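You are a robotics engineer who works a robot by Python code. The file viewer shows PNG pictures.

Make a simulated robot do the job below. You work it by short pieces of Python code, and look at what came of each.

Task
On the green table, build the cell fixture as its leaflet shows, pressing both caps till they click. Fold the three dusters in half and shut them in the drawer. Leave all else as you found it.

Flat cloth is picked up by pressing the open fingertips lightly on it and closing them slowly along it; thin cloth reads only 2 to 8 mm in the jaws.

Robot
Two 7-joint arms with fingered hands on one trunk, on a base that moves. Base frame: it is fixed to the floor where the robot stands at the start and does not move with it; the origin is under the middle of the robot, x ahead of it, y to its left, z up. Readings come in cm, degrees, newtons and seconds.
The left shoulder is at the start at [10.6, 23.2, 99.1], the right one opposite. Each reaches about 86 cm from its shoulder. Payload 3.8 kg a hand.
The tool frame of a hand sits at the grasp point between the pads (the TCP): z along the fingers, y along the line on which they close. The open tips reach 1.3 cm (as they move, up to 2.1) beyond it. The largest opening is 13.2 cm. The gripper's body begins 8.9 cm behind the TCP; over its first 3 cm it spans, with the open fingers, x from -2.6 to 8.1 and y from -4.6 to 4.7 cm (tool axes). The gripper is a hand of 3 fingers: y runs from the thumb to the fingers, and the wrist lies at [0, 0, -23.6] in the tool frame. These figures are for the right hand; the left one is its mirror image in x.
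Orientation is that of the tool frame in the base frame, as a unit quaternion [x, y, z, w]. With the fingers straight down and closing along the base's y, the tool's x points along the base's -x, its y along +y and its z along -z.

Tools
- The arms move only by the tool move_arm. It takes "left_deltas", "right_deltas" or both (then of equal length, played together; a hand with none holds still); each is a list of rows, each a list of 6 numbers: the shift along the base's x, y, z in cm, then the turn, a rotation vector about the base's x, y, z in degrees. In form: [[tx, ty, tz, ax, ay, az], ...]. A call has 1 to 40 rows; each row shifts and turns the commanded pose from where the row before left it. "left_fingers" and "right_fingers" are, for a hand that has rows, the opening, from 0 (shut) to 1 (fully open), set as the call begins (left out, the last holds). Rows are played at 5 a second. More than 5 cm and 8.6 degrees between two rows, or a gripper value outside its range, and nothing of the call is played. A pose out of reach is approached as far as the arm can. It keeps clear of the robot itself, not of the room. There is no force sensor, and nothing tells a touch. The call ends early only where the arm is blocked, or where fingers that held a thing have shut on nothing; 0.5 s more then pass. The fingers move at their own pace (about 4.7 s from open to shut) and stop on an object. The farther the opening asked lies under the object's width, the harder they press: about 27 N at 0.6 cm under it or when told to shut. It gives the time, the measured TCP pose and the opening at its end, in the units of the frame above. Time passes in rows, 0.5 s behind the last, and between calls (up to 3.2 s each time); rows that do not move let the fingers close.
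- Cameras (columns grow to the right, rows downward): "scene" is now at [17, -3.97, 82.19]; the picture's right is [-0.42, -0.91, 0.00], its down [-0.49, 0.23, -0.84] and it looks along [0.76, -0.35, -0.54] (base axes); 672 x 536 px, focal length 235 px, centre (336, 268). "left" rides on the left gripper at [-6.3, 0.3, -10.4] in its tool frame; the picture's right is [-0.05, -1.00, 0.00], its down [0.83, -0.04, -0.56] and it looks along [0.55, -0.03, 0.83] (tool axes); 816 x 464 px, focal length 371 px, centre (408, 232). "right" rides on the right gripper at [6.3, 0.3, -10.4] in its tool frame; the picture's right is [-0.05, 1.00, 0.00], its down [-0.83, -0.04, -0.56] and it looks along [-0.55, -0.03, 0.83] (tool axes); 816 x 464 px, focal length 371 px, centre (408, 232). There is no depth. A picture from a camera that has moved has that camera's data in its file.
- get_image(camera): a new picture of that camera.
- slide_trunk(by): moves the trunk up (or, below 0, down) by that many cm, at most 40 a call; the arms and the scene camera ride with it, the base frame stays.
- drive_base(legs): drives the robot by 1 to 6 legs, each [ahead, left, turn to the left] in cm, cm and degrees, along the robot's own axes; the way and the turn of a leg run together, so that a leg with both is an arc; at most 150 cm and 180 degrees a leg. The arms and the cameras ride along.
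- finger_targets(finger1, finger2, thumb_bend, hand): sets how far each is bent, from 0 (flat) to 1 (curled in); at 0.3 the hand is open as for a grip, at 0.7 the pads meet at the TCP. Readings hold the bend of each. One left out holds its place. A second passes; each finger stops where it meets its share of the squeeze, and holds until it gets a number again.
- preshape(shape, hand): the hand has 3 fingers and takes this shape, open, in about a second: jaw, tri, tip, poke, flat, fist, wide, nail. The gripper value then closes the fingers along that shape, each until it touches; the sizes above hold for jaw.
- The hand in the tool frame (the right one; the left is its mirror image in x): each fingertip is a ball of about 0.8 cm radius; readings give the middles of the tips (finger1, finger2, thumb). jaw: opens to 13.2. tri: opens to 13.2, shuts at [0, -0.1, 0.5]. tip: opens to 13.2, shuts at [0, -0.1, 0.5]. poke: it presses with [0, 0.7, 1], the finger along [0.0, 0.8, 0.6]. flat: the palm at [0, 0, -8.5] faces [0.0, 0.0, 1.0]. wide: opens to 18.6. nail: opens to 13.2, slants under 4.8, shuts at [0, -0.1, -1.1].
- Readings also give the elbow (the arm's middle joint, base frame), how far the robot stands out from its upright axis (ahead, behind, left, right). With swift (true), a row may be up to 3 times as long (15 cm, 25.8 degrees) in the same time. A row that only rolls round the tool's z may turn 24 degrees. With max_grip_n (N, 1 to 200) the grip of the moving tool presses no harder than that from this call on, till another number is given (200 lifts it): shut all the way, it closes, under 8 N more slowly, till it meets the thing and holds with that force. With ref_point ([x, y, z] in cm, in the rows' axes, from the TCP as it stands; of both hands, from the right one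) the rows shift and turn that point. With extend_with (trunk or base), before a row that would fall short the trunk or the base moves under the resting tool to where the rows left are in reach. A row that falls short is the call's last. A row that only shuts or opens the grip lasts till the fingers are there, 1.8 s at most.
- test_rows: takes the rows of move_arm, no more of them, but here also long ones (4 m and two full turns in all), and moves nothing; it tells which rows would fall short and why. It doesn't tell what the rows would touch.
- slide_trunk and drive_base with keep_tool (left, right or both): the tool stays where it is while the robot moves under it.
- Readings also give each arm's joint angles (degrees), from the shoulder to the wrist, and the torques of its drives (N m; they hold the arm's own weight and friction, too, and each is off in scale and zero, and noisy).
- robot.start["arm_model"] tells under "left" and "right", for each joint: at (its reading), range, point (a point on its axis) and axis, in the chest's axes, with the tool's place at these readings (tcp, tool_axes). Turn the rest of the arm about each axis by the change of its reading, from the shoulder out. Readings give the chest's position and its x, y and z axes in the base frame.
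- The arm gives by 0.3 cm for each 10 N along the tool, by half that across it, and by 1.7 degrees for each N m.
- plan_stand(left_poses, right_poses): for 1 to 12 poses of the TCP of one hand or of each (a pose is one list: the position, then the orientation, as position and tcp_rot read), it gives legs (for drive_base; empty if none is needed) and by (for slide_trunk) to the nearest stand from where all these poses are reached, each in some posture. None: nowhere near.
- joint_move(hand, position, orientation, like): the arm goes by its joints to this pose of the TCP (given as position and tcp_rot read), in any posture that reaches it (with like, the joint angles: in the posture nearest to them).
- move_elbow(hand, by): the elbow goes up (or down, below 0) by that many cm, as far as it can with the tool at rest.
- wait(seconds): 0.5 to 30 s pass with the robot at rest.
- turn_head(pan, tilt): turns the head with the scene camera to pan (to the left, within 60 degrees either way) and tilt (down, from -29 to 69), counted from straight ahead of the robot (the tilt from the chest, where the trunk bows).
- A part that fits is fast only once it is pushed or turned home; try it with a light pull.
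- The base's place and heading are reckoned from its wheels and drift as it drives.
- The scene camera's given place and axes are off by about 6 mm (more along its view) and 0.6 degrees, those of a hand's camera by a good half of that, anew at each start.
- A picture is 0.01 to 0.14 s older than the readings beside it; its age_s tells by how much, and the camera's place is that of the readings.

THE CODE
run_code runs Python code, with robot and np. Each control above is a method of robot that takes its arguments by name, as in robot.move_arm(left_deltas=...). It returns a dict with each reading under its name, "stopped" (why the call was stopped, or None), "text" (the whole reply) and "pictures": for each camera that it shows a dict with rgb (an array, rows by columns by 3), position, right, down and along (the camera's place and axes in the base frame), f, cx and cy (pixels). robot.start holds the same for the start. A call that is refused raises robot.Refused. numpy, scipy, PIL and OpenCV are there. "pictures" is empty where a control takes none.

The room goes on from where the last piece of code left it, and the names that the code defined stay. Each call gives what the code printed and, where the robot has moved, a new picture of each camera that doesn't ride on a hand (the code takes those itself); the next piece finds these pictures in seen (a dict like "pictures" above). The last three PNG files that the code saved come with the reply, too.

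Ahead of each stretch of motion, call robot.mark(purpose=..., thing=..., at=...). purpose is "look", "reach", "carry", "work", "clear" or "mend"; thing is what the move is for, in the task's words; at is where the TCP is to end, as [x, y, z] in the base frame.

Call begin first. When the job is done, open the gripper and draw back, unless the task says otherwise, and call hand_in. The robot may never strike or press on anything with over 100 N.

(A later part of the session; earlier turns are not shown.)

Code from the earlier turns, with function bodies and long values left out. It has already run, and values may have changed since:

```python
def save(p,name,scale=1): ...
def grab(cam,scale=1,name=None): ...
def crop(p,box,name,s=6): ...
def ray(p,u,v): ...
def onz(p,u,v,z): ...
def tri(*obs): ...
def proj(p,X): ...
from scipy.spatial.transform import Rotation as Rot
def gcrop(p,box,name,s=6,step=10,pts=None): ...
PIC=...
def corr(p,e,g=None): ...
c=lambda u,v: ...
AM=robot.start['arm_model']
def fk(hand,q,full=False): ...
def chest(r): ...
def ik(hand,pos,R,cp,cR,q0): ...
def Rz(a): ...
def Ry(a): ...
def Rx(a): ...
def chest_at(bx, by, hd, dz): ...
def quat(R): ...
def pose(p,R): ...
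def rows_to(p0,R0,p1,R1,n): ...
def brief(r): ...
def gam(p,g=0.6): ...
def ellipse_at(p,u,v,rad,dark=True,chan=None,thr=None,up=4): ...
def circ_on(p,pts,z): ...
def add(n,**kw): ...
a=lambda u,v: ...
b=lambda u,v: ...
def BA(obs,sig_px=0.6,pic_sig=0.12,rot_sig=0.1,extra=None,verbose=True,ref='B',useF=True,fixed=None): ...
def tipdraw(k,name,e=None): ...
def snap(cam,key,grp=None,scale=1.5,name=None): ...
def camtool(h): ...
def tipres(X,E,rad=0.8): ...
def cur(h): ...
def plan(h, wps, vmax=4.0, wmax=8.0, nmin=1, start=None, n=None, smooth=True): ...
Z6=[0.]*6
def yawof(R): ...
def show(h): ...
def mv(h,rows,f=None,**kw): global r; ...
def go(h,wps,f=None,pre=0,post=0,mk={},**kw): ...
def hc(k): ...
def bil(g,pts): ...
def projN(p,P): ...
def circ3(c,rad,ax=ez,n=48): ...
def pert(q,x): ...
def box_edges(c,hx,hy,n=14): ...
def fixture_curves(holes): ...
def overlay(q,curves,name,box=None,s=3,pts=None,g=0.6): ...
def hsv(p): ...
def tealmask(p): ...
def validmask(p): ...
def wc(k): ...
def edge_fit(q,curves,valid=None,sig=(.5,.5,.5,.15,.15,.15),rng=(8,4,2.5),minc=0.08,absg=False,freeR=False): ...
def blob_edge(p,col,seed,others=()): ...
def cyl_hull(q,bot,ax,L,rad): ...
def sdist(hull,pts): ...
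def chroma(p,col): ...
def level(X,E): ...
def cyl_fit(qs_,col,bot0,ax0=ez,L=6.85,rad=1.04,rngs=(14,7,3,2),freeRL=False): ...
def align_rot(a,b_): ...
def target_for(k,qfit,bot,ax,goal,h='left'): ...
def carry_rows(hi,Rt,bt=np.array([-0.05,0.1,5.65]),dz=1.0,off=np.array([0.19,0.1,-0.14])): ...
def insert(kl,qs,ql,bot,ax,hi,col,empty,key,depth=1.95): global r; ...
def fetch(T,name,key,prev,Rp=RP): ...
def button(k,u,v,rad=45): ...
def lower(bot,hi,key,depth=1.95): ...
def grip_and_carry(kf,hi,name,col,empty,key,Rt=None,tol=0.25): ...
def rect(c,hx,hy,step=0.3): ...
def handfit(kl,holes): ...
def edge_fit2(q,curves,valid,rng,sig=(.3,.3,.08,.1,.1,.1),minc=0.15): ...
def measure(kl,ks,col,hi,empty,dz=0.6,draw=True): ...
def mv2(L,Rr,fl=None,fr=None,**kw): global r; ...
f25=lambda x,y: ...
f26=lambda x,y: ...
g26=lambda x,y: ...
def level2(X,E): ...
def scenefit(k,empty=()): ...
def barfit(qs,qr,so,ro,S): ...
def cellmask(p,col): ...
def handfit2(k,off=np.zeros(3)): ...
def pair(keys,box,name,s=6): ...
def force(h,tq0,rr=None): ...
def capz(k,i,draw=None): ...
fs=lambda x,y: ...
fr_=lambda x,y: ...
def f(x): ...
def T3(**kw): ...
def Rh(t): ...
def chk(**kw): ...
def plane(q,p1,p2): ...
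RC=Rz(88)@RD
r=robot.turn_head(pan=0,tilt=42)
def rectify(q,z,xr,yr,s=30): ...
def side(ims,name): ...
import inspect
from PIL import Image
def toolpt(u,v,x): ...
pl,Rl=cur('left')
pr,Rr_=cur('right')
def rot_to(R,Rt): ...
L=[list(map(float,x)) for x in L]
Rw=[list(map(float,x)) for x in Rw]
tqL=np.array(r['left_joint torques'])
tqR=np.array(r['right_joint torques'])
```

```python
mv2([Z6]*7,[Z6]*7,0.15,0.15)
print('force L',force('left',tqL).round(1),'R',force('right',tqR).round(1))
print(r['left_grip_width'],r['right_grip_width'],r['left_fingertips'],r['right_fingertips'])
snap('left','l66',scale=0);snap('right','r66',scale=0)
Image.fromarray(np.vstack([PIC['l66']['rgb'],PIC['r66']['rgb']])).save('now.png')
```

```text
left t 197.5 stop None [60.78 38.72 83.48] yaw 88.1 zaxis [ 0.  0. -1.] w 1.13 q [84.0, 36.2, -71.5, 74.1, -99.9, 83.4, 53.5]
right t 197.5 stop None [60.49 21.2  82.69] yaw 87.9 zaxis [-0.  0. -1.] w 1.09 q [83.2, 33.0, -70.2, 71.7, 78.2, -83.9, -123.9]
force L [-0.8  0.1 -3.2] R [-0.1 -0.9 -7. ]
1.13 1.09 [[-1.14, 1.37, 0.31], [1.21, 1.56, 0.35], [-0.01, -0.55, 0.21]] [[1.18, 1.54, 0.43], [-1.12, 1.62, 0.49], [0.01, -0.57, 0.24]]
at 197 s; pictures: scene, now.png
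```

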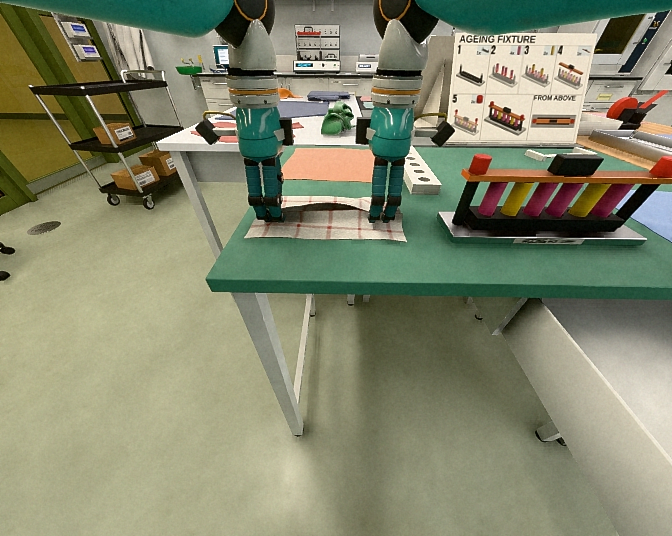

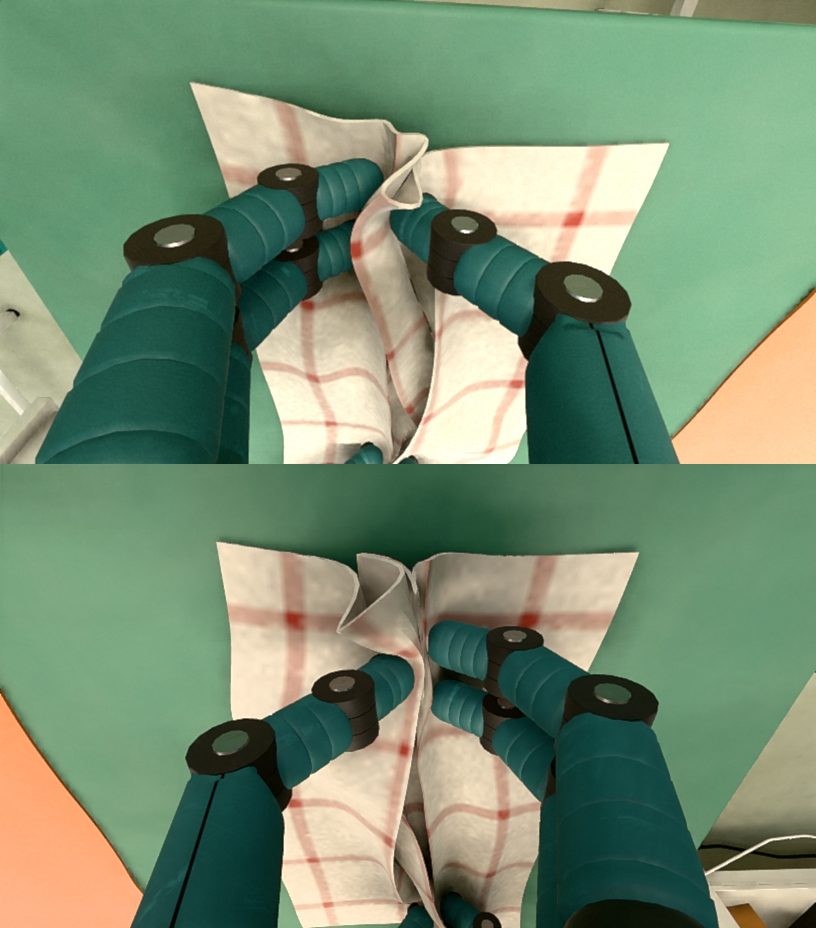

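```python
import cv2
def greenedge(k,rows,ur,sgn):
    im=PIC[k]['rgb'].astype(float);g=(im[...,1]-im[...,0])/(im.sum(2)+1)
    g=cv2.GaussianBlur(g,(0,0),1.0);out=[]
    for v in rows:
        d=np.diff(g[v,ur[0]:ur[1]])*sgn;i=np.argmax(d);out.append((ur[0]+i+.5,v))
    return out
ZT={'left':82.1,'right':81.3}
for k,rows,ur,sg in [('l66',range(300,390,15),(0,110),1),('r66',range(150,280,20),(705,815),-1),('r63',range(150,280,20),(760,815),-1)]:
    pts=greenedge(k,rows,ur,sg);h=PIC[k]['cam']
    print(k,[(u,v,*onz(hc(k),u,v,ZT[h])[:2].round(2)) for u,v in pts])
snap('scene','s66',scale=2)
q=wc('s66')
for u,v in [(208,281),(300,283),(400,285),(500,288),(600,290)]: print(u,v,onz(q,u,v,81.8).round(2))
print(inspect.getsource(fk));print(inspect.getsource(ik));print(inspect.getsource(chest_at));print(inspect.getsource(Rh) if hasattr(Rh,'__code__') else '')
```

```text
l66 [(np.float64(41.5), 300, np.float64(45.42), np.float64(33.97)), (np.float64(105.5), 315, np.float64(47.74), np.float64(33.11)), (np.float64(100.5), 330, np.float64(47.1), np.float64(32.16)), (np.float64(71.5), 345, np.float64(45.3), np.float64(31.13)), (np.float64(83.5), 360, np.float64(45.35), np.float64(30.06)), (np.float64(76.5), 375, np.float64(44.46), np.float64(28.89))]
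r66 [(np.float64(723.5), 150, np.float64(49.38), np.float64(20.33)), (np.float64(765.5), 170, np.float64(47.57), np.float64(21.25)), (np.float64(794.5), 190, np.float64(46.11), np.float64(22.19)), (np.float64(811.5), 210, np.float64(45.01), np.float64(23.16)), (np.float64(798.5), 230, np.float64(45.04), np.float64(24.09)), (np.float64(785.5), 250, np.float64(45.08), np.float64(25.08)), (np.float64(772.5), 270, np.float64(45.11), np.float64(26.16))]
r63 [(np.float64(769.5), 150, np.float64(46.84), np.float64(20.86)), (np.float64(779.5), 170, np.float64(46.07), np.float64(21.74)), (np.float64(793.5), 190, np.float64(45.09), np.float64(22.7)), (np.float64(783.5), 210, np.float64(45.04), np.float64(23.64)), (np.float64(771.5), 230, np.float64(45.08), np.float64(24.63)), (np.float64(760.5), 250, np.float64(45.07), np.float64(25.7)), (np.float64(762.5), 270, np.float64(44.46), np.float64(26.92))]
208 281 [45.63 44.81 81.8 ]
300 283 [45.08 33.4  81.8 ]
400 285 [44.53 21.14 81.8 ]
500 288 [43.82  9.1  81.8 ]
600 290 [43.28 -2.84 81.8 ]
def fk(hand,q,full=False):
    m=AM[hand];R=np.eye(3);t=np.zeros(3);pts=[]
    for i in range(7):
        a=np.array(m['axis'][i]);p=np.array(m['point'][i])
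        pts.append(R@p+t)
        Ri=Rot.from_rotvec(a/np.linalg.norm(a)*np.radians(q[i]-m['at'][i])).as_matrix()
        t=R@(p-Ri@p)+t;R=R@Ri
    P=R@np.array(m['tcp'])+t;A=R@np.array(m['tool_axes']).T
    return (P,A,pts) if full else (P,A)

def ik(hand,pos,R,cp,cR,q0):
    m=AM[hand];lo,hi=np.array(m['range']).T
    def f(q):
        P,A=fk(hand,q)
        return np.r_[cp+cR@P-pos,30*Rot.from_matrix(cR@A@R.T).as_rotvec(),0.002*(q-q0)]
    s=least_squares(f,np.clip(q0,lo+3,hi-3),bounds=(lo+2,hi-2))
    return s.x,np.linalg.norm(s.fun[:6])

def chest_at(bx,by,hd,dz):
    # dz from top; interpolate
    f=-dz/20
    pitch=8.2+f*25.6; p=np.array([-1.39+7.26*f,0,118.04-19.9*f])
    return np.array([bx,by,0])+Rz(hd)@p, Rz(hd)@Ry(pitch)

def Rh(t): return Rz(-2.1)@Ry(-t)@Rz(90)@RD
at 197 s; pictures: scene.png
```

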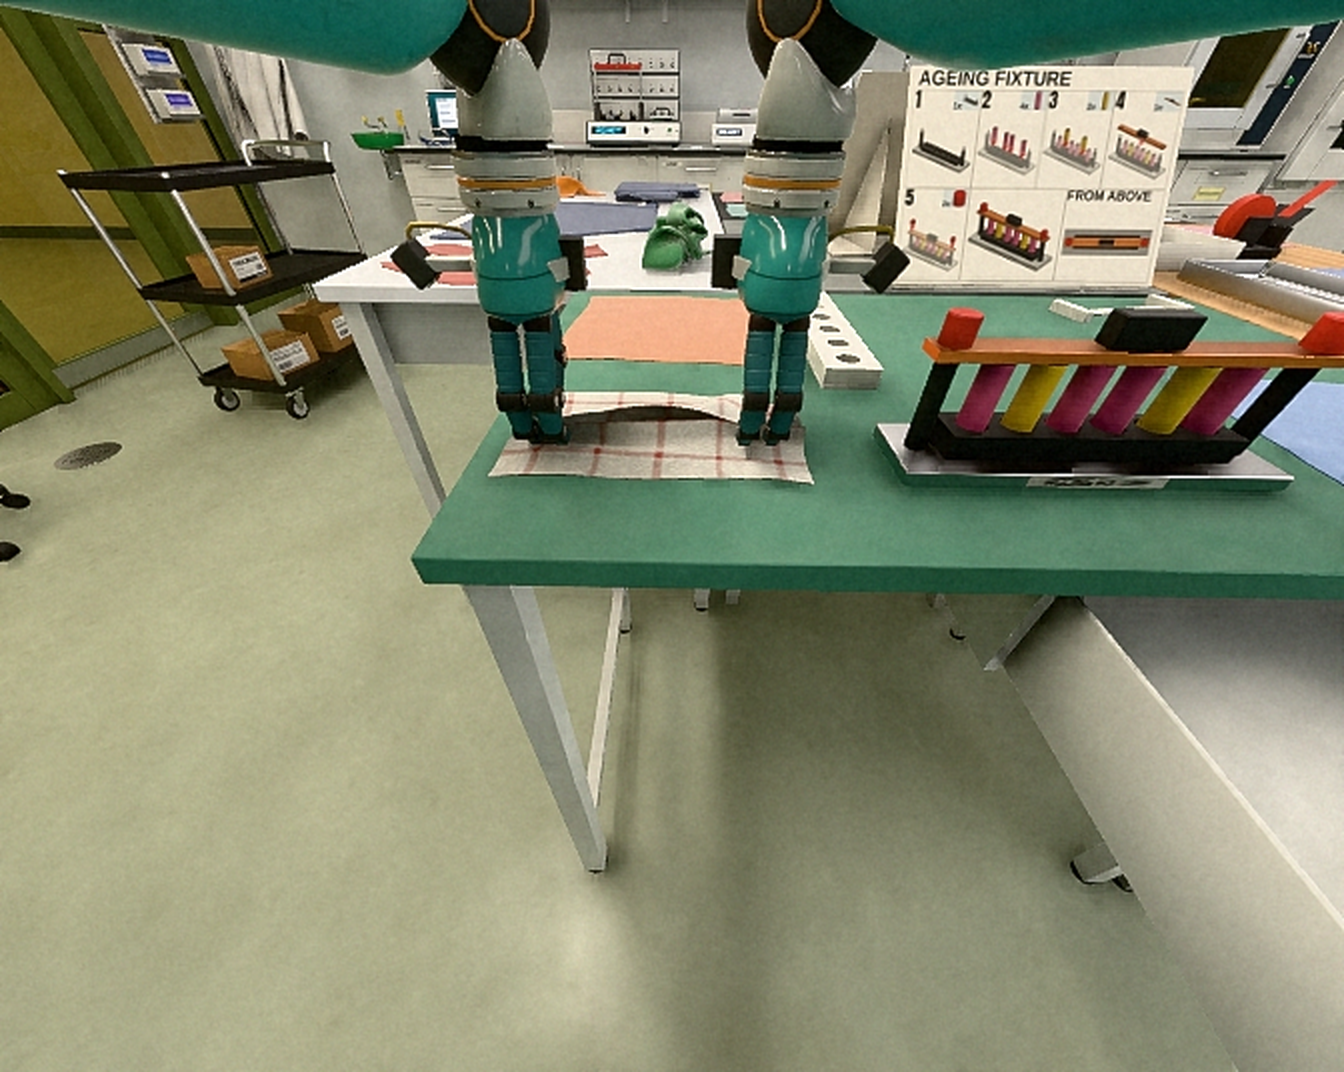

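```python
robot.mark(purpose='mend',thing='checked duster',at=[53.95,21.4,82.7])
N=15
w=np.ones(N);w[0]=.5;w[-1]=.5;w/=w.sum()
L=[[float(-7.0*k),float(0.25*k),float(-0.1 if i==0 else 0),0,0,0] for i,k in enumerate(w)]
Rw=[[float(-6.55*k),float(0.25*k),0,0,0,0] for k in w]
mv2(L+[Z6],Rw+[Z6],0.82,0.92)
print('force L',force('left',tqL).round(1),'R',force('right',tqR).round(1))
print(r['left_grip_width'],r['right_grip_width'],r['left_fingertips'],r['right_fingertips'])
snap('left','l67',scale=0);snap('right','r67',scale=0);snap('scene','s67',scale=2)
Image.fromarray(np.vstack([PIC['l67']['rgb'],PIC['r67']['rgb']])).save('now.png')
```

```text
left t 201.2 stop None [54.06 38.93 83.64] yaw 87.9 zaxis [ 0.01  0.   -1.  ] w 5.11 q [80.9, 43.0, -71.7, 94.2, -102.2, 84.2, 66.5]
right t 201.2 stop None [54.18 21.4  82.84] yaw 87.9 zaxis [-0.01  0.   -1.  ] w 8.0 q [79.9, 38.8, -70.0, 90.2, 76.6, -85.6, -111.8]
force L [-7.1  0.4 -5.7] R [ -4.7   0.7 -12.3]
5.11 8.0 [[-1.19, 3.3, 0.51], [1.22, 3.18, 0.54], [-0.05, -3.52, 0.53]] [[1.24, 4.94, 0.53], [-1.27, 4.47, 0.55], [-0.02, -5.14, 0.43]]
at 201 s; pictures: scene, scene.png, now.png
```

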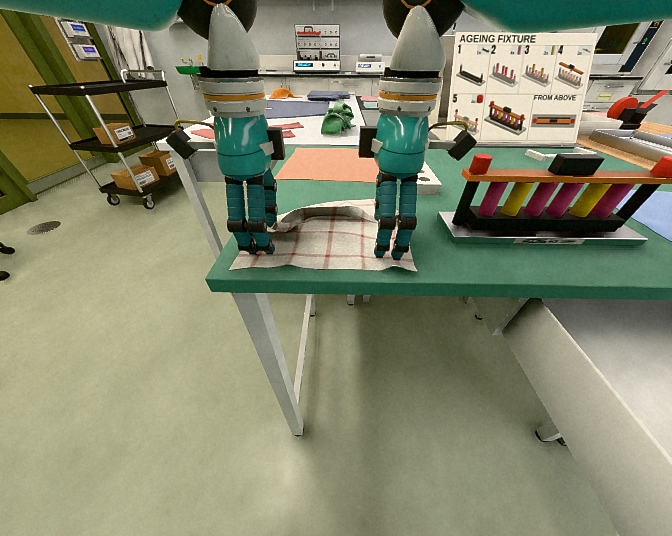

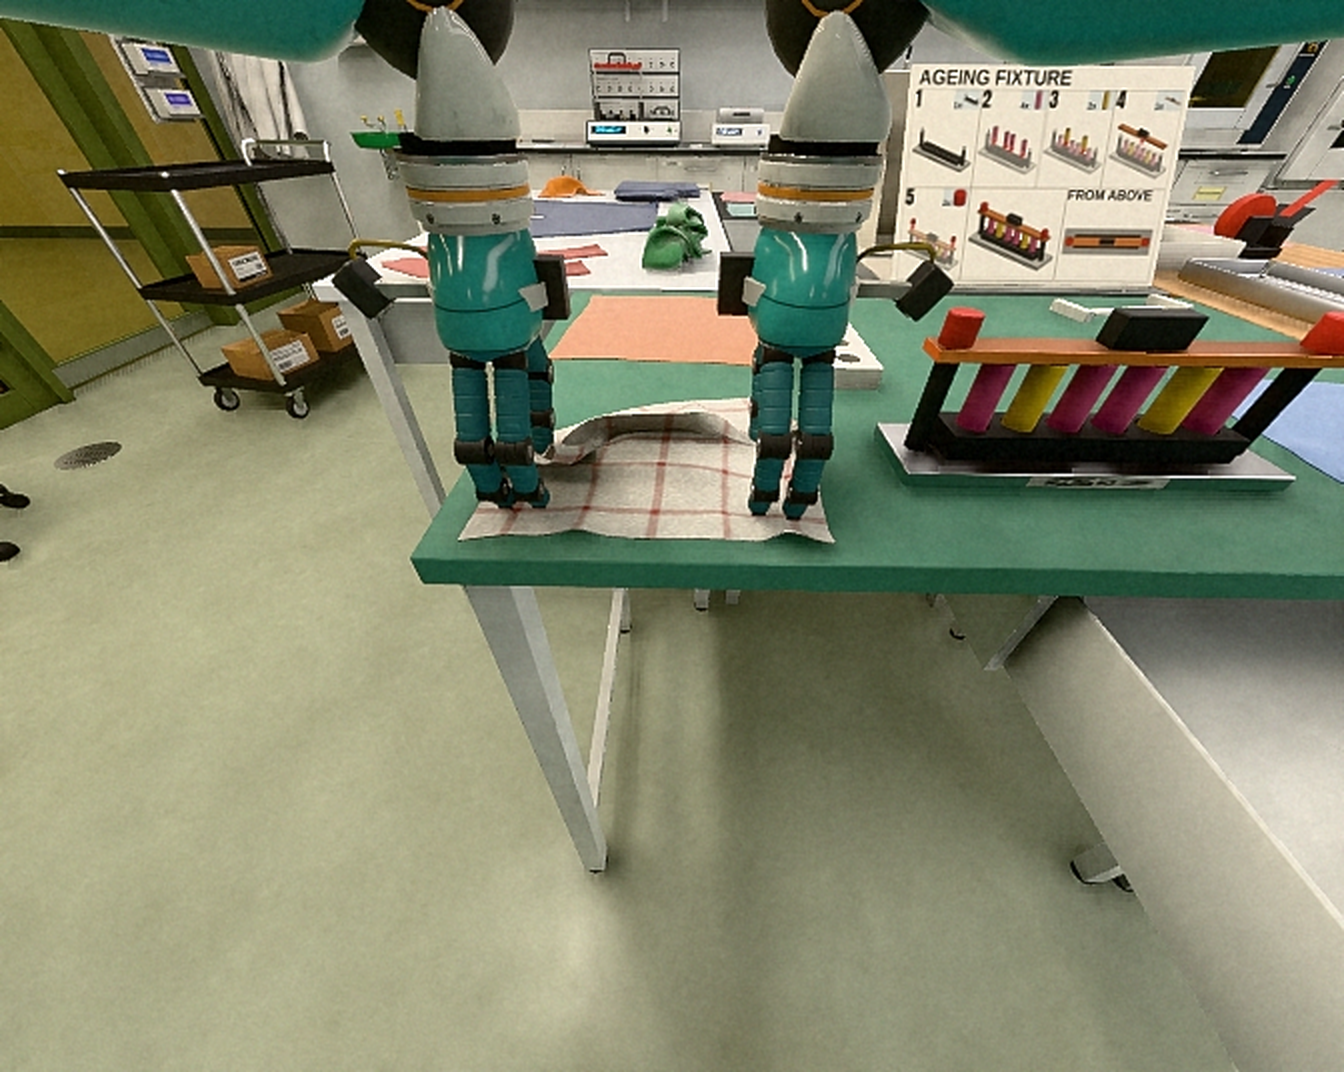

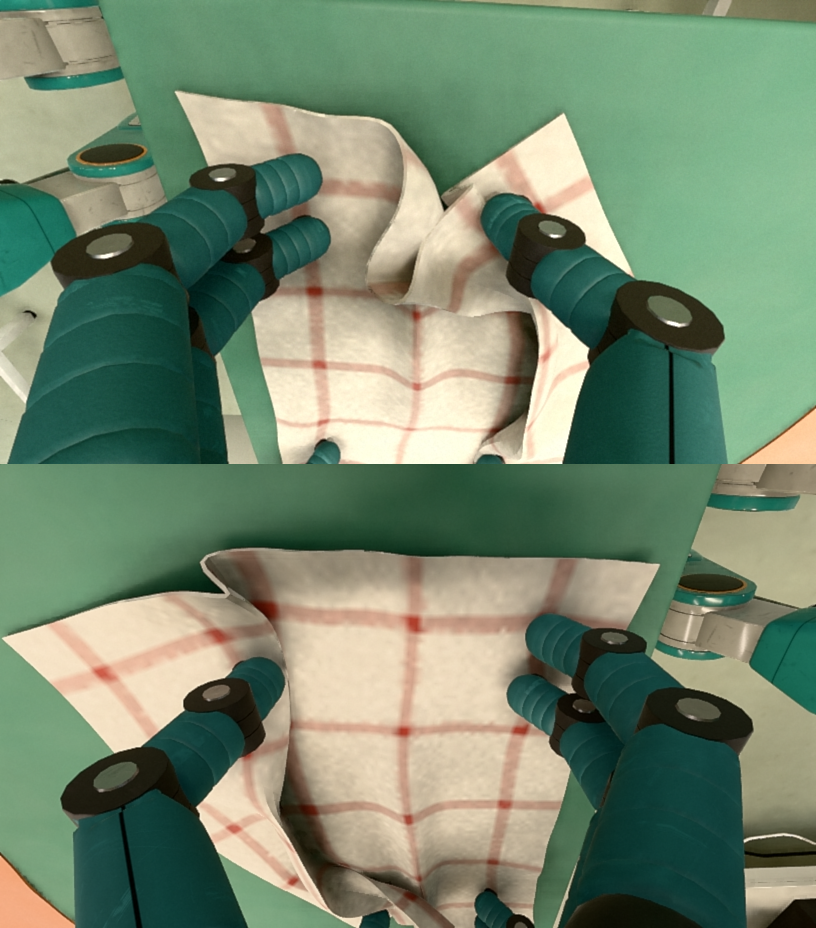

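```python
print(r['text'])
cp,cR=chest(r)
for h in ['left','right']:
    P,A,pts=fk(h,np.array(r[h+'_joint angles']),True)
    print(h,'shoulder',(cp+cR@pts[1]).round(1),'wrist',(cp+cR@pts[5]).round(1),AM[h]['range'])
def shoulder(h,bx,by,hd,dz):
    c,Rr=chest_at(bx,by,hd,dz);P,A,pts=fk(h,np.array(r[h+'_joint angles']),True);return c+Rr@pts[1]
for dz in [0,-2,-5,-10,-15,-20]: print(dz,shoulder('right',0,0,0,dz).round(1))
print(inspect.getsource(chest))
```

```text
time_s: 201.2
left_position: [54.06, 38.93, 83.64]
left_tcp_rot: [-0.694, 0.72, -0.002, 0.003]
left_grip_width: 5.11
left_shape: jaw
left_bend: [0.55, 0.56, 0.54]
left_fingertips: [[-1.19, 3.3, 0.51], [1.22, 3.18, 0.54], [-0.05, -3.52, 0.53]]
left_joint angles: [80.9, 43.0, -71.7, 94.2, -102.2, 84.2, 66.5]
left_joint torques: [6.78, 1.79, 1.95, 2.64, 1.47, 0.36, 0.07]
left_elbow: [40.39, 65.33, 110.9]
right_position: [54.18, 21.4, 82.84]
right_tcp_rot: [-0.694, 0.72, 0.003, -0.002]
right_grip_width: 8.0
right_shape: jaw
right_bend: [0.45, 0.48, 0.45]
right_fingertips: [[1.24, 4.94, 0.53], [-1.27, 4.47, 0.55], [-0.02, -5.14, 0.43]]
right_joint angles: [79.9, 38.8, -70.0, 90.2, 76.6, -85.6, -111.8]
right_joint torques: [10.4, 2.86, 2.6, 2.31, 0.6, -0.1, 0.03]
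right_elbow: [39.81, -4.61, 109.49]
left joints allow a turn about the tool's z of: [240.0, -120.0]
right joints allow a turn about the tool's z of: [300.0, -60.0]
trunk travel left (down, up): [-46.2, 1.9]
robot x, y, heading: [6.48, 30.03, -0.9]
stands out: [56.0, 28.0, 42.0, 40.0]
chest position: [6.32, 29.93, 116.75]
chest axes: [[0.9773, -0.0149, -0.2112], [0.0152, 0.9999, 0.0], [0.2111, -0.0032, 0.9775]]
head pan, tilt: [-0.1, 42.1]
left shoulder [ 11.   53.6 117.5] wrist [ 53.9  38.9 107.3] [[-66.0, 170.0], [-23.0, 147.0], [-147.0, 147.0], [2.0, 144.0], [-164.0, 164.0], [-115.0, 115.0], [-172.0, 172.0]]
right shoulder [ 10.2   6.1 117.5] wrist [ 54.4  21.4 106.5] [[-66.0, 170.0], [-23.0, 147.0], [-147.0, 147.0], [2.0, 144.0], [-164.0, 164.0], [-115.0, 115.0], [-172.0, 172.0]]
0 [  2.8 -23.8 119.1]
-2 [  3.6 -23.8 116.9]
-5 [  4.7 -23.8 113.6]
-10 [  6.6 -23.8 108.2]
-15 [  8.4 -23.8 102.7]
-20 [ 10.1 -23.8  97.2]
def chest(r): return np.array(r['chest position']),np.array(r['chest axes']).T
at 201 s; pictures: none, as the robot has not moved
```

```python
TOP={'left':82.1,'right':81.3}   # table top in each arm's told frame (cloth top 0.15 above)
def tips(p,R,w):
    return p+R@np.array([0,-(w/2+0.86),0.43]), p+R@np.array([0,w/2+0.8,0.48])
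def tcp_for_thumb(th,R,w): return np.array(th)-R@np.array([0,-(w/2+0.86),0.43])
def edge_x(h,y): return {'left':45.35+(y-31)*0.0366,'right':45.05+(y-24)*0.0366}[h]
def roll(h,rows,start=None):
    p,R=start if start is not None else cur(h);out=[]
    for x in rows:
        p=p+np.array(x[:3]);R=Rot.from_rotvec(np.radians(x[3:])).as_matrix()@R;out.append((p,R))
    return out
q=wc('s67')
print('near corners',onz(q,*b(459,540),81.95).round(2),onz(q,*b(834,542),81.95).round(2))
print('L corner',onz(hc('l67'),175,91,82.25).round(2),'R corner',onz(hc('r67'),659,100,81.45).round(2))
R45=Rh(45);rows={};W0=9.2
for h,y,x in [('left',39.6,50.3),('right',21.0,49.9)]:
    p,R=cur(h);t=TOP[h]
    pe=tcp_for_thumb([x,y,t+0.95+1.8],R45,W0)
    wps=[(p+[0,0,2.0],R),(np.array([51.5,y,t+5.6]),Rh(10)),(np.array([46.8,y,t+4.2]),Rh(30)),(pe,R45)]
    rows[h]=plan(h,wps,vmax=2.5,wmax=7,n=12)
    for pp,RR in roll(h,rows[h]):
        th,fi=tips(pp,RR,W0);print(h,(th-[edge_x(h,y),0,t])[[0,2]].round(1),(fi-[edge_x(h,y),0,t])[[0,2]].round(1))
print(robot.test_rows(left_deltas=rows['left'],right_deltas=rows['right'])['text'])
```

```text
near corners [47.46 42.67 81.95] [46.87 18.44 81.95]
L corner [47.24 42.7  82.25] R corner [45.75 18.62 81.45]
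left [13.9  2.1] [3. 2.]
left [13.7  3.7] [2.9 3.3]
left [12.4  5.4] [1.6 4.1]
left [10.9  6.2] [0.3 4.1]
left [9.5 6.5] [-0.9  3.5]
left [8.1 6.7] [-2.1  2.8]
left [6.8 6.7] [-2.9  1.9]
left [6.  6.5] [-3.3  1. ]
left [5.5 5.9] [-3.3 -0.4]
left [5.  4.6] [-3.3 -2.4]
left [4.7 3.4] [-3.1 -4.1]
left [4.6 2.8] [-3. -5.]
right [14.7  2. ] [3.8 2.1]
right [14.6  3.7] [3.7 3.4]
right [13.3  5.3] [2.5 4.1]
right [11.8  6.2] [1.1 4.1]
right [10.4  6.5] [-0.   3.5]
right [9.  6.7] [-1.2  2.8]
right [7.7 6.7] [-2.1  2. ]
right [6.8 6.6] [-2.6  1.1]
right [6.1 5.9] [-2.8 -0.3]
right [5.4 4.6] [-2.9 -2.3]
right [5.1 3.4] [-2.8 -4.1]
right [5.  2.8] [-2.7 -5. ]
every row is in reach
left fingertips at the last pose, as now bent (base frame): [[43.9, 41.0, 78.1], [43.9, 38.6, 78.1], [48.7, 39.7, 82.8]]
right fingertips at the last pose, as now bent (base frame): [[42.4, 20.1, 76.1], [42.7, 22.4, 76.4], [49.4, 21.0, 83.3]]
at 201 s; pictures: scene
```

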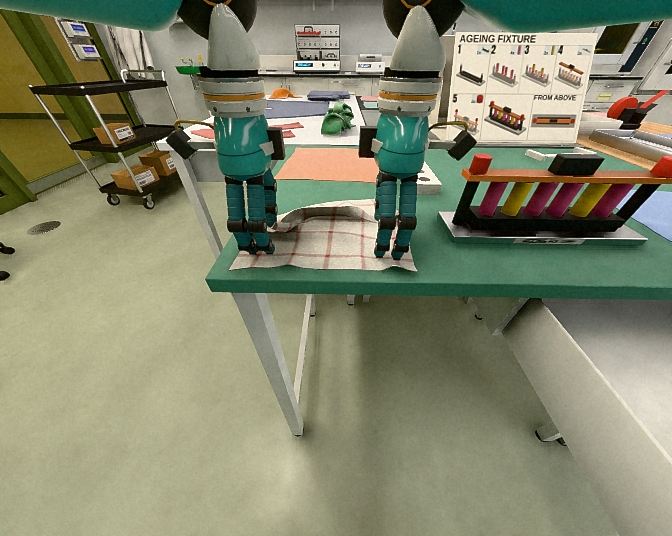

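```python
robot.mark(purpose='reach',thing='checked duster',at=[45.8,21.0,80.6])
mv2([[0,0,1.2,0,0,0],[0,0,1.6,0,0,0]],[[0,0,1.3,0,0,0],[0,0,1.7,0,0,0]],0.7,0.7)
print(r['left_grip_width'],r['right_grip_width'],r['left_fingertips'],r['right_fingertips'])
snap('left','l68',scale=0);snap('right','r68',scale=0)
Image.fromarray(np.vstack([PIC['l68']['rgb'],PIC['r68']['rgb']])).save('now.png')
```

```text
left t 202.8 stop None [53.79 38.98 85.85] yaw 87.9 zaxis [ 0.  0. -1.] w 9.09 q [82.5, 44.1, -70.5, 96.0, -100.1, 86.3, 67.2]
right t 202.8 stop None [53.94 21.45 85.29] yaw 87.9 zaxis [-0.  0. -1.] w 8.93 q [81.6, 40.1, -68.7, 92.7, 78.0, -87.8, -110.4]
9.09 8.93 [[-1.25, 5.33, 0.56], [1.2, 5.36, 0.58], [0.02, -5.46, 0.36]] [[1.26, 5.37, 0.5], [-1.21, 5.38, 0.51], [-0.01, -5.51, 0.44]]
at 203 s; pictures: scene, now.png
```

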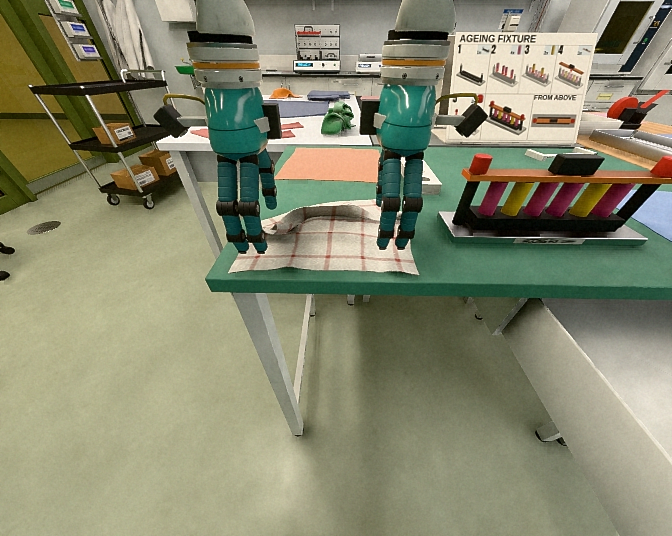

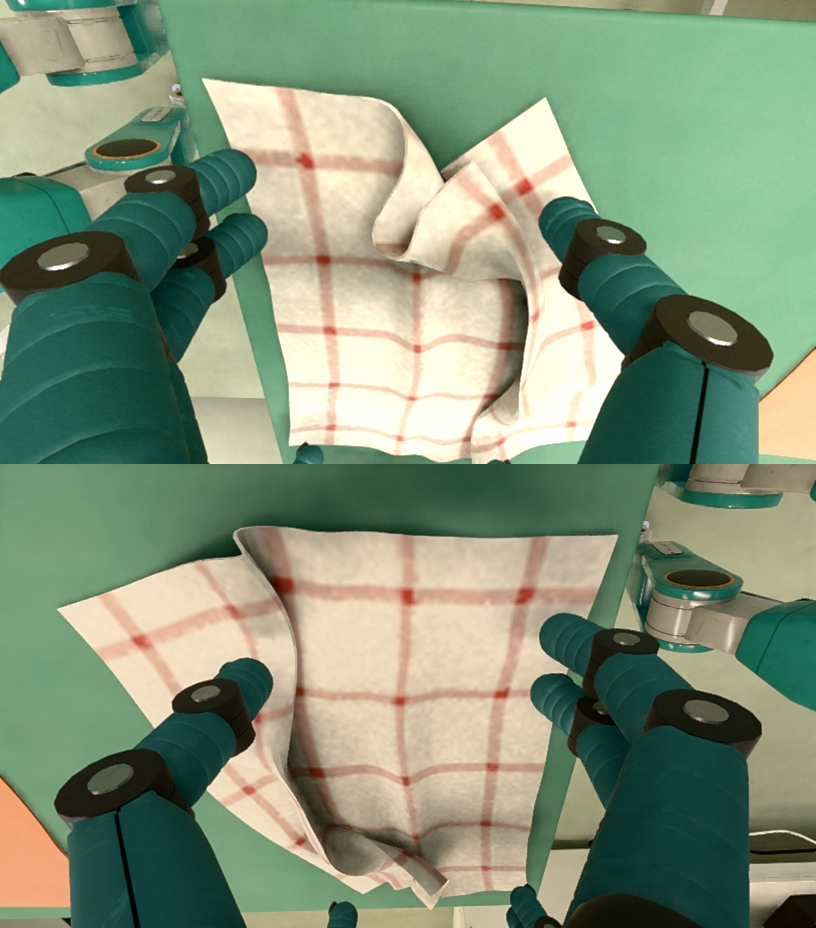

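```python
cl=onz(hc('l68'),202,78,82.25);cr=onz(hc('r68'),617,535-464,81.45)
print('corners',cl.round(2),cr.round(2))
for k,rows_,ur,sg in [('l68',range(20,110,20),(150,195),1),('r68',range(10,140,30),(600,680),-1)]:
    pts=greenedge(k,rows_,ur,sg);h=PIC[k]['cam']
    print(k,[tuple(map(float,onz(hc(k),u,v,TOP[h])[:2].round(2))) for u,v in pts])
rows={}
for h,y,x in [('left',cl[1]-2.9,cl[0]+3.3),('right',cr[1]+2.9,cr[0]+3.5)]:
    p,R=cur(h);t=TOP[h]
    pe=tcp_for_thumb([x,y,t+0.95+1.5],R45,W0)
    wps=[(np.array([51.0,y,t+5.6]),Rh(10)),(np.array([46.6,y,t+4.2]),Rh(30)),(pe,R45)]
    rows[h]=plan(h,wps,vmax=2.5,wmax=7,n=10)
    print(h,[tuple(map(float,(tips(pp,RR,W0)[1]-[edge_x(h,y),0,t])[[0,2]].round(1))) for pp,RR in roll(h,rows[h])])
mv2(rows['left'],rows['right'])
tqL=np.array(r['left_joint torques']);tqR=np.array(r['right_joint torques'])
snap('left','l69',scale=0);snap('right','r69',scale=0)
Image.fromarray(np.vstack([PIC['l69']['rgb'],PIC['r69']['rgb']])).resize((1224,1392),Image.LANCZOS).save('now.png')
```

```text
corners [46.65 42.67 82.25] [45.81 18.23 81.45]
l68 [(45.78, 44.4), (46.51, 43.83), (45.73, 43.21), (45.69, 42.57), (45.68, 41.89)]
r68 [(44.72, 16.39), (44.84, 17.3), (44.9, 18.3), (44.53, 19.43), (44.29, 20.64)]
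left [(2.0, 3.7), (0.6, 4.3), (-0.6, 3.9), (-1.8, 3.2), (-2.9, 2.3), (-3.5, 1.3), (-3.6, -0.1), (-3.6, -2.3), (-3.5, -4.3), (-3.4, -5.3)]
right [(2.8, 3.9), (1.4, 4.3), (0.1, 3.9), (-1.0, 3.2), (-2.0, 2.3), (-2.7, 1.3), (-3.1, -0.1), (-3.3, -2.3), (-3.3, -4.3), (-3.3, -5.3)]
left t 206.0 stop None [45.77 39.95 80.98] yaw 88.3 zaxis [ 0.71 -0.04 -0.71] w 9.09 q [95.5, 37.4, -120.8, 133.7, -163.8, 88.6, 137.8]
right t 206.0 stop None [45.19 21.25 80.21] yaw 87.7 zaxis [ 0.71 -0.03 -0.7 ] w 8.93 q [70.3, 38.1, -95.0, 130.0, 9.5, -100.0, -66.7]
at 206 s; pictures: scene, now.png
```

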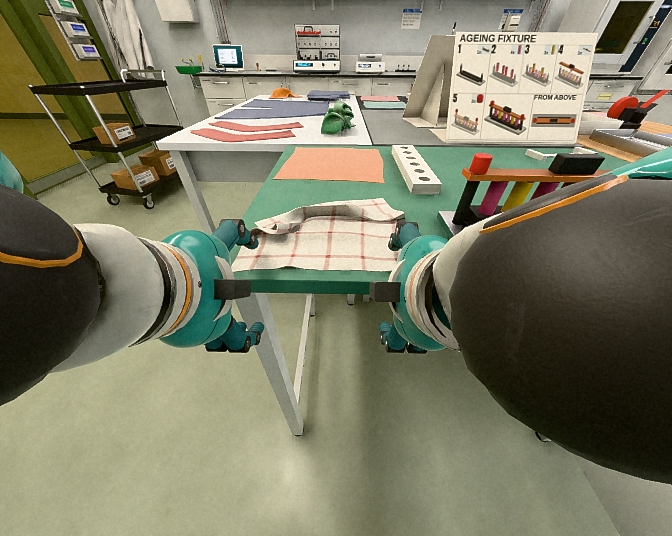

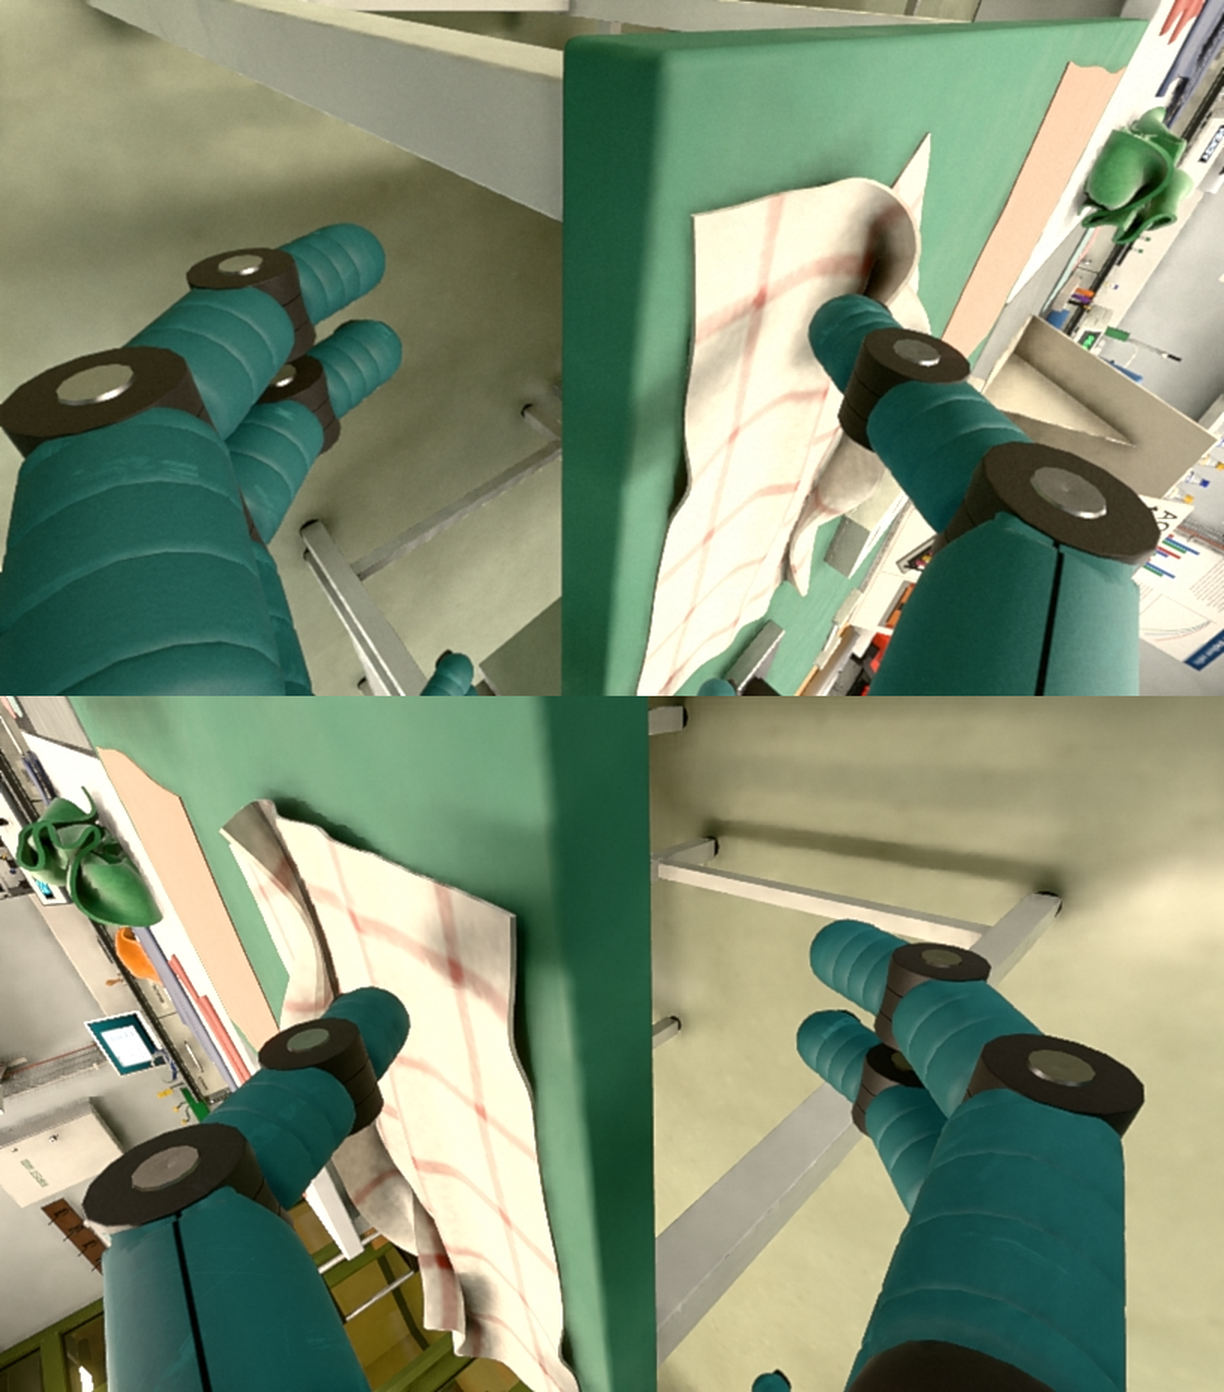

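```python
def edgefit(k,vs,u0f,half,sgn,ch=1):
    im=cv2.GaussianBlur(PIC[k]['rgb'].astype(float).sum(2),(0,0),1.2);out=[]
    for v in vs:
        u0=int(u0f(v));d=np.diff(im[v,u0-half:u0+half])*sgn;w=np.clip(d-0.5*d.max(),0,None)
        out.append((u0-half+.5+(w*np.arange(len(w))).sum()/w.sum(),v))
    return out
def onx(q,u,v,h,dx=0):
    o,d=ray(q,u,v);n=np.array([1,-0.0366,0]);c=edge_x(h,0)+dx
    return o+d*(c-n@o)/(n@d)
for k,top,bot,sg in [('l69',lambda v:441-(v-50)*0.095,lambda v:376,1),('r69',lambda v:363+v*0.09,lambda v:432+v*0.012,-1)]:
    h=PIC[k]['cam'];q=hc(k)
    pt=edgefit(k,range(60,440,60),top,12,sg);pb=edgefit(k,range(160,440,60),bot,8,-sg)
    print(k,'top edge dx',[(round(float(P[1]),1),round(float(P[0]-edge_x(h,P[1])),2)) for P in [onz(q,u,v,TOP[h]) for u,v in pt]])
    print(k,'bottom z',[(round(float(P[1]),1),round(float(P[2]-TOP[h]),2)) for P in [onx(q,u,v,h) for u,v in pb]])
print(tri((hc('l68'),202,78),(hc('l69'),*a(692,215))), tri((hc('r68'),617,71),(hc('r69'),*a(516,916-696))))
print(tri((hc('l68'),306,161),(hc('l69'),*a(761,298))), tri((hc('r68'),525,595-464),(hc('r69'),*a(457,970-696))))
for h in ['left','right']:
    p,R=cur(h);print(h,[(p+R@np.array(t)).round(2) for t in r[h+'_fingertips']],edge_x(h,p[1]))
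```

```text
l69 top edge dx [(45.0, -0.28), (43.7, -0.28), (42.1, -0.28), (40.1, -0.34), (37.6, -0.18), (34.5, -0.34), (30.5, -0.41)]
l69 bottom z [(41.7, -2.67), (39.4, -2.67), (36.6, -2.68), (33.0, -2.7), (28.0, -3.0)]
r69 top edge dx [(16.2, 0.21), (17.7, 0.41), (19.5, 0.34), (21.6, 0.3), (24.3, 0.21), (27.8, 0.27), (32.4, 0.29)]
r69 bottom z [(19.5, -2.22), (21.8, -2.22), (24.7, -2.22), (28.3, -2.22), (33.0, -2.21)]
(array([46.62, 42.72, 82.13]), array([0.07, 0.07])) (array([45.9 , 18.3 , 81.71]), array([0.13, 0.13]))
(array([49.84, 39.7 , 82.16]), array([0.09, 0.09])) (array([49. , 20.3, 81.6]), array([0.14, 0.14]))
left [array([42.45, 41.29, 76.8 ]), array([42.34, 38.84, 76.79]), array([49.88, 39.8 , 84.59])] 45.67757
right [array([41.71, 20.13, 76.05]), array([41.81, 22.59, 76.03]), array([49.38, 21.09, 83.81])] 44.949349999999995
at 206 s; pictures: none, as the robot has not moved
```

```python
TOP45={'left':81.9,'right':81.5};EO={'left':0.0,'right':0.1}
rows={}
for h in ['left','right']:
    p,R=cur(h);th=p+R@np.array(r[h+'_fingertips'][2]);dz=TOP45[h]+0.7-th[2]
    rows[h]=[[0,0,float(dz*k),0,0,0] for k in (0.45,0.35,0.2)]
    print(h,dz,p[2]+dz)
mv2(rows['left'],rows['right'])
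print('force L',force('left',tqL).round(1),'R',force('right',tqR).round(1))
print(r['left_grip_width'],r['right_grip_width'],r['left_fingertips'],r['right_fingertips'])
snap('left','l70',scale=0);snap('right','r70',scale=0)
Image.fromarray(np.vstack([PIC['l70']['rgb'],PIC['r70']['rgb']])).resize((1224,1392),Image.LANCZOS).save('now.png')
```

```text
left -1.985029164510209 78.9949708354898
right -1.6086672817109644 78.60133271828903
left t 207.1 stop None [45.67 39.92 79.17] yaw 88.3 zaxis [ 0.71 -0.03 -0.7 ] w 9.24 q [97.9, 32.4, -126.9, 130.8, -164.4, 86.8, 144.7]
right t 207.1 stop None [45.13 21.18 78.71] yaw 87.6 zaxis [ 0.71 -0.03 -0.7 ] w 8.93 q [68.9, 37.5, -96.4, 127.7, 7.4, -98.4, -66.0]
force L [ 2.2 -1.1 -5.5] R [-1.2  1.5 -3.5]
9.24 8.93 [[-1.25, 5.33, 0.56], [1.2, 5.36, 0.58], [0.01, -5.77, 0.35]] [[1.26, 5.37, 0.5], [-1.21, 5.38, 0.51], [0.05, -5.71, 0.33]]
at 207 s; pictures: scene, now.png
```

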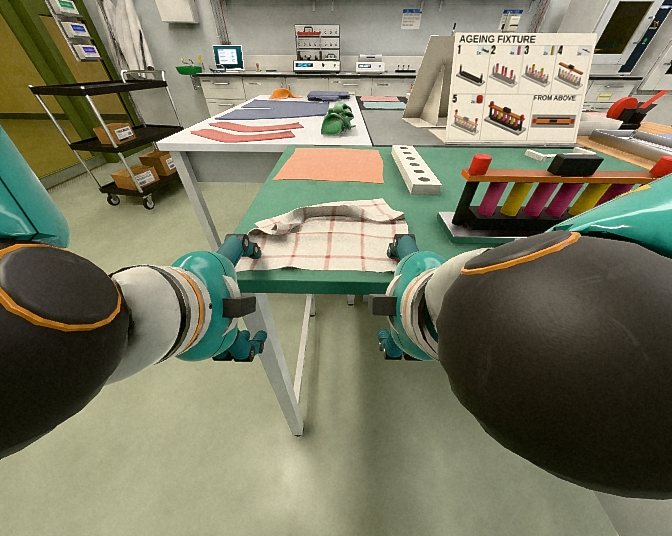

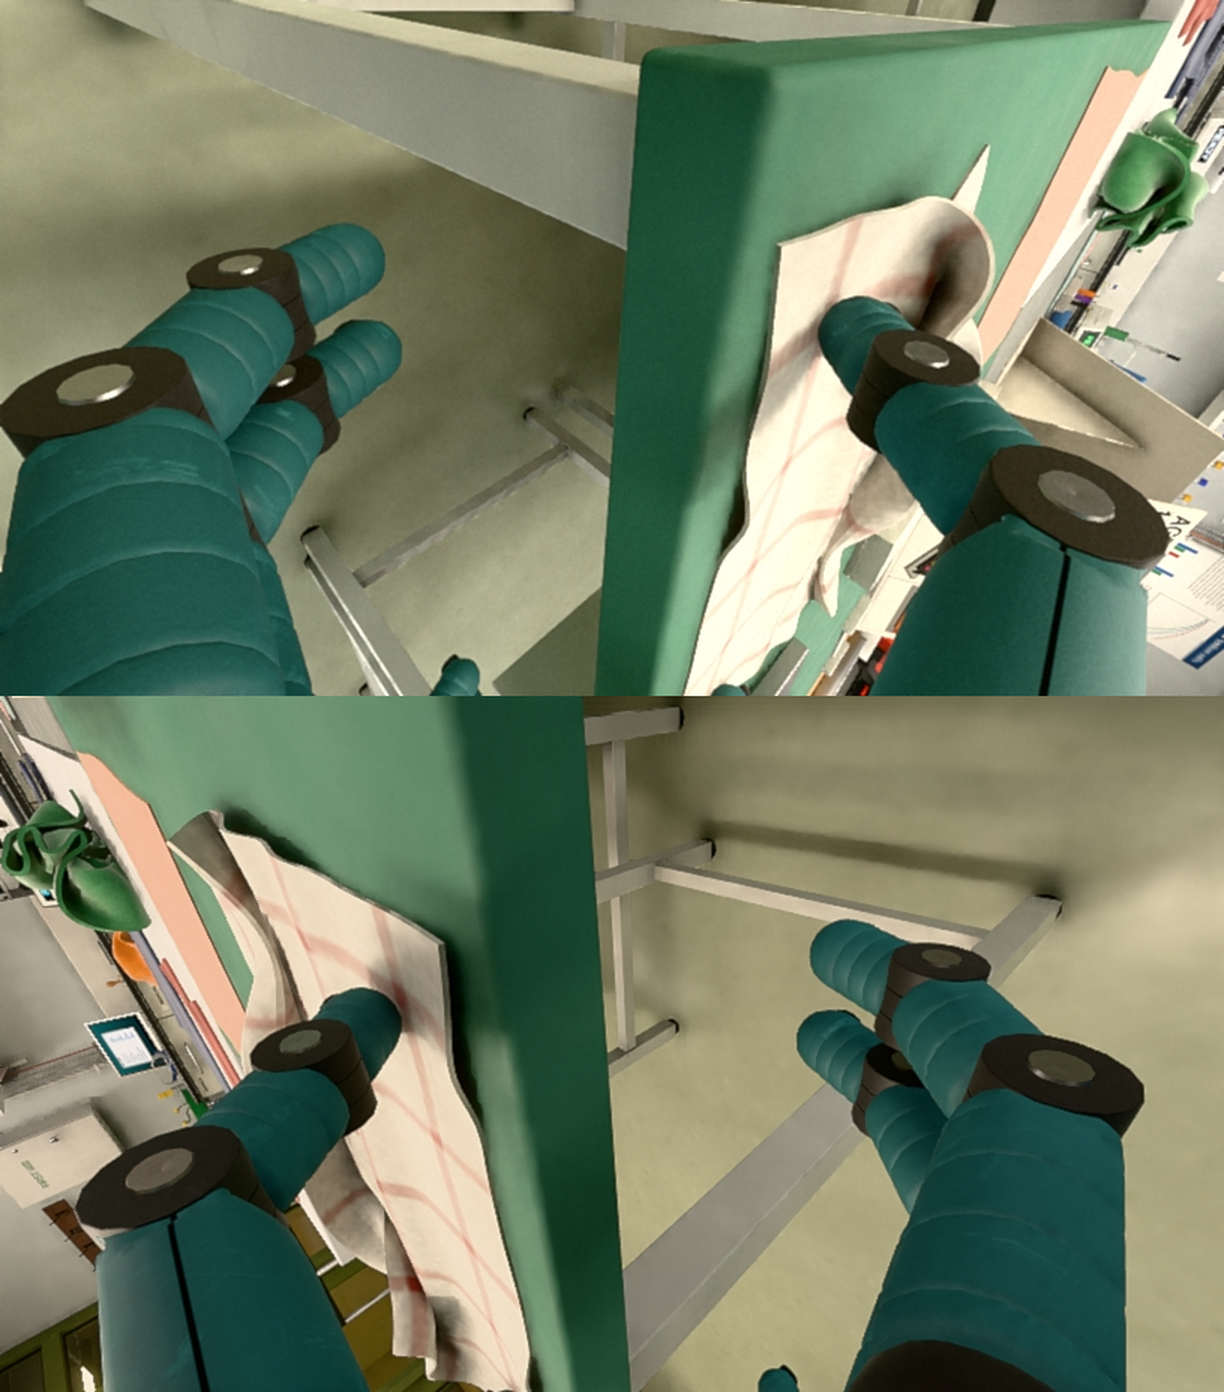

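```python
robot.mark(purpose='work',thing='checked duster',at=[44.0,21.1,82.0])
def syncrows(h,w0,w1,extra0,rate=0.52,Dz=5.2,wstart=None):
    # hand retreats so that the thumb keeps its height and the fingers rise along the table's face
    ws=wstart or w0;n=int(np.ceil((w0-w1)/rate));W=np.maximum(w0-rate*np.arange(n+1),w1)
    D=W+1.66;ex=extra0*np.clip((D-Dz)/(ws+1.66-Dz),0,None)**2
    x=-ex+0.3535*D;z=-0.3535*D
    return [[float(dx*0.9993),float(-dx*0.0366),float(dz),0,0,0] for dx,dz in zip(np.diff(x),np.diff(z))]
ex={}
for h in ['left','right']:
    p,R=cur(h);f=np.mean([p+R@np.array(t) for t in r[h+'_fingertips'][:2]],0);ex[h]=edge_x(h,f[1])+EO[h]-1.3-f[0]
print(ex)
mv2(syncrows('left',9.05,2.64,ex['left']),syncrows('right',9.05,2.64,ex['right']),0.2,0.2)
def state():
    print('force L',force('left',tqL).round(1),'R',force('right',tqR).round(1))
    for h in ['left','right']:
        p,R=cur(h);print(h,r[h+'_grip_width'],r[h+'_fingertips'],[tuple(map(float,((p+R@np.array(t))-[edge_x(h,p[1])+EO[h],0,TOP45[h]])[[0,2]].round(2))) for t in r[h+'_fingertips']])
def look(n,s=1.5):
    snap('left','l%s'%n,scale=0);snap('right','r%s'%n,scale=0)
    Image.fromarray(np.vstack([PIC['l%s'%n]['rgb'],PIC['r%s'%n]['rgb']])).resize((int(816*s),int(928*s)),Image.LANCZOS).save('now.png')
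TOP45={'left':82.05,'right':81.56}
state();look(71)
```

```text
{'left': np.float64(2.054616657941409), 'right': np.float64(2.0307735731867567)}
left t 210.2 stop None [45.59 39.97 81.15] yaw 88.2 zaxis [ 0.71 -0.04 -0.71] w 2.54 q [100.0, 34.4, -125.1, 134.2, -162.3, 87.5, 143.4]
right t 210.2 stop None [45.56 21.15 80.36] yaw 87.5 zaxis [ 0.72 -0.03 -0.69] w 3.0 q [70.3, 38.0, -95.3, 129.8, 8.5, -100.3, -66.5]
force L [2.7 0.1 0.8] R [-11.6  -0.8  12. ]
left 2.54 [[-1.27, 1.22, 0.49], [1.22, 1.15, 0.47], [0.04, -2.66, 0.17]] [(-0.55, -2.12), (-0.62, -2.03), (1.91, 0.86)]
right 3.0 [[1.24, 1.88, 0.7], [-1.17, 1.87, 0.72], [-0.01, -3.01, 0.35]] [(-0.34, -3.04), (-0.21, -3.05), (2.85, 0.73)]
at 210 s; pictures: scene, now.png
```

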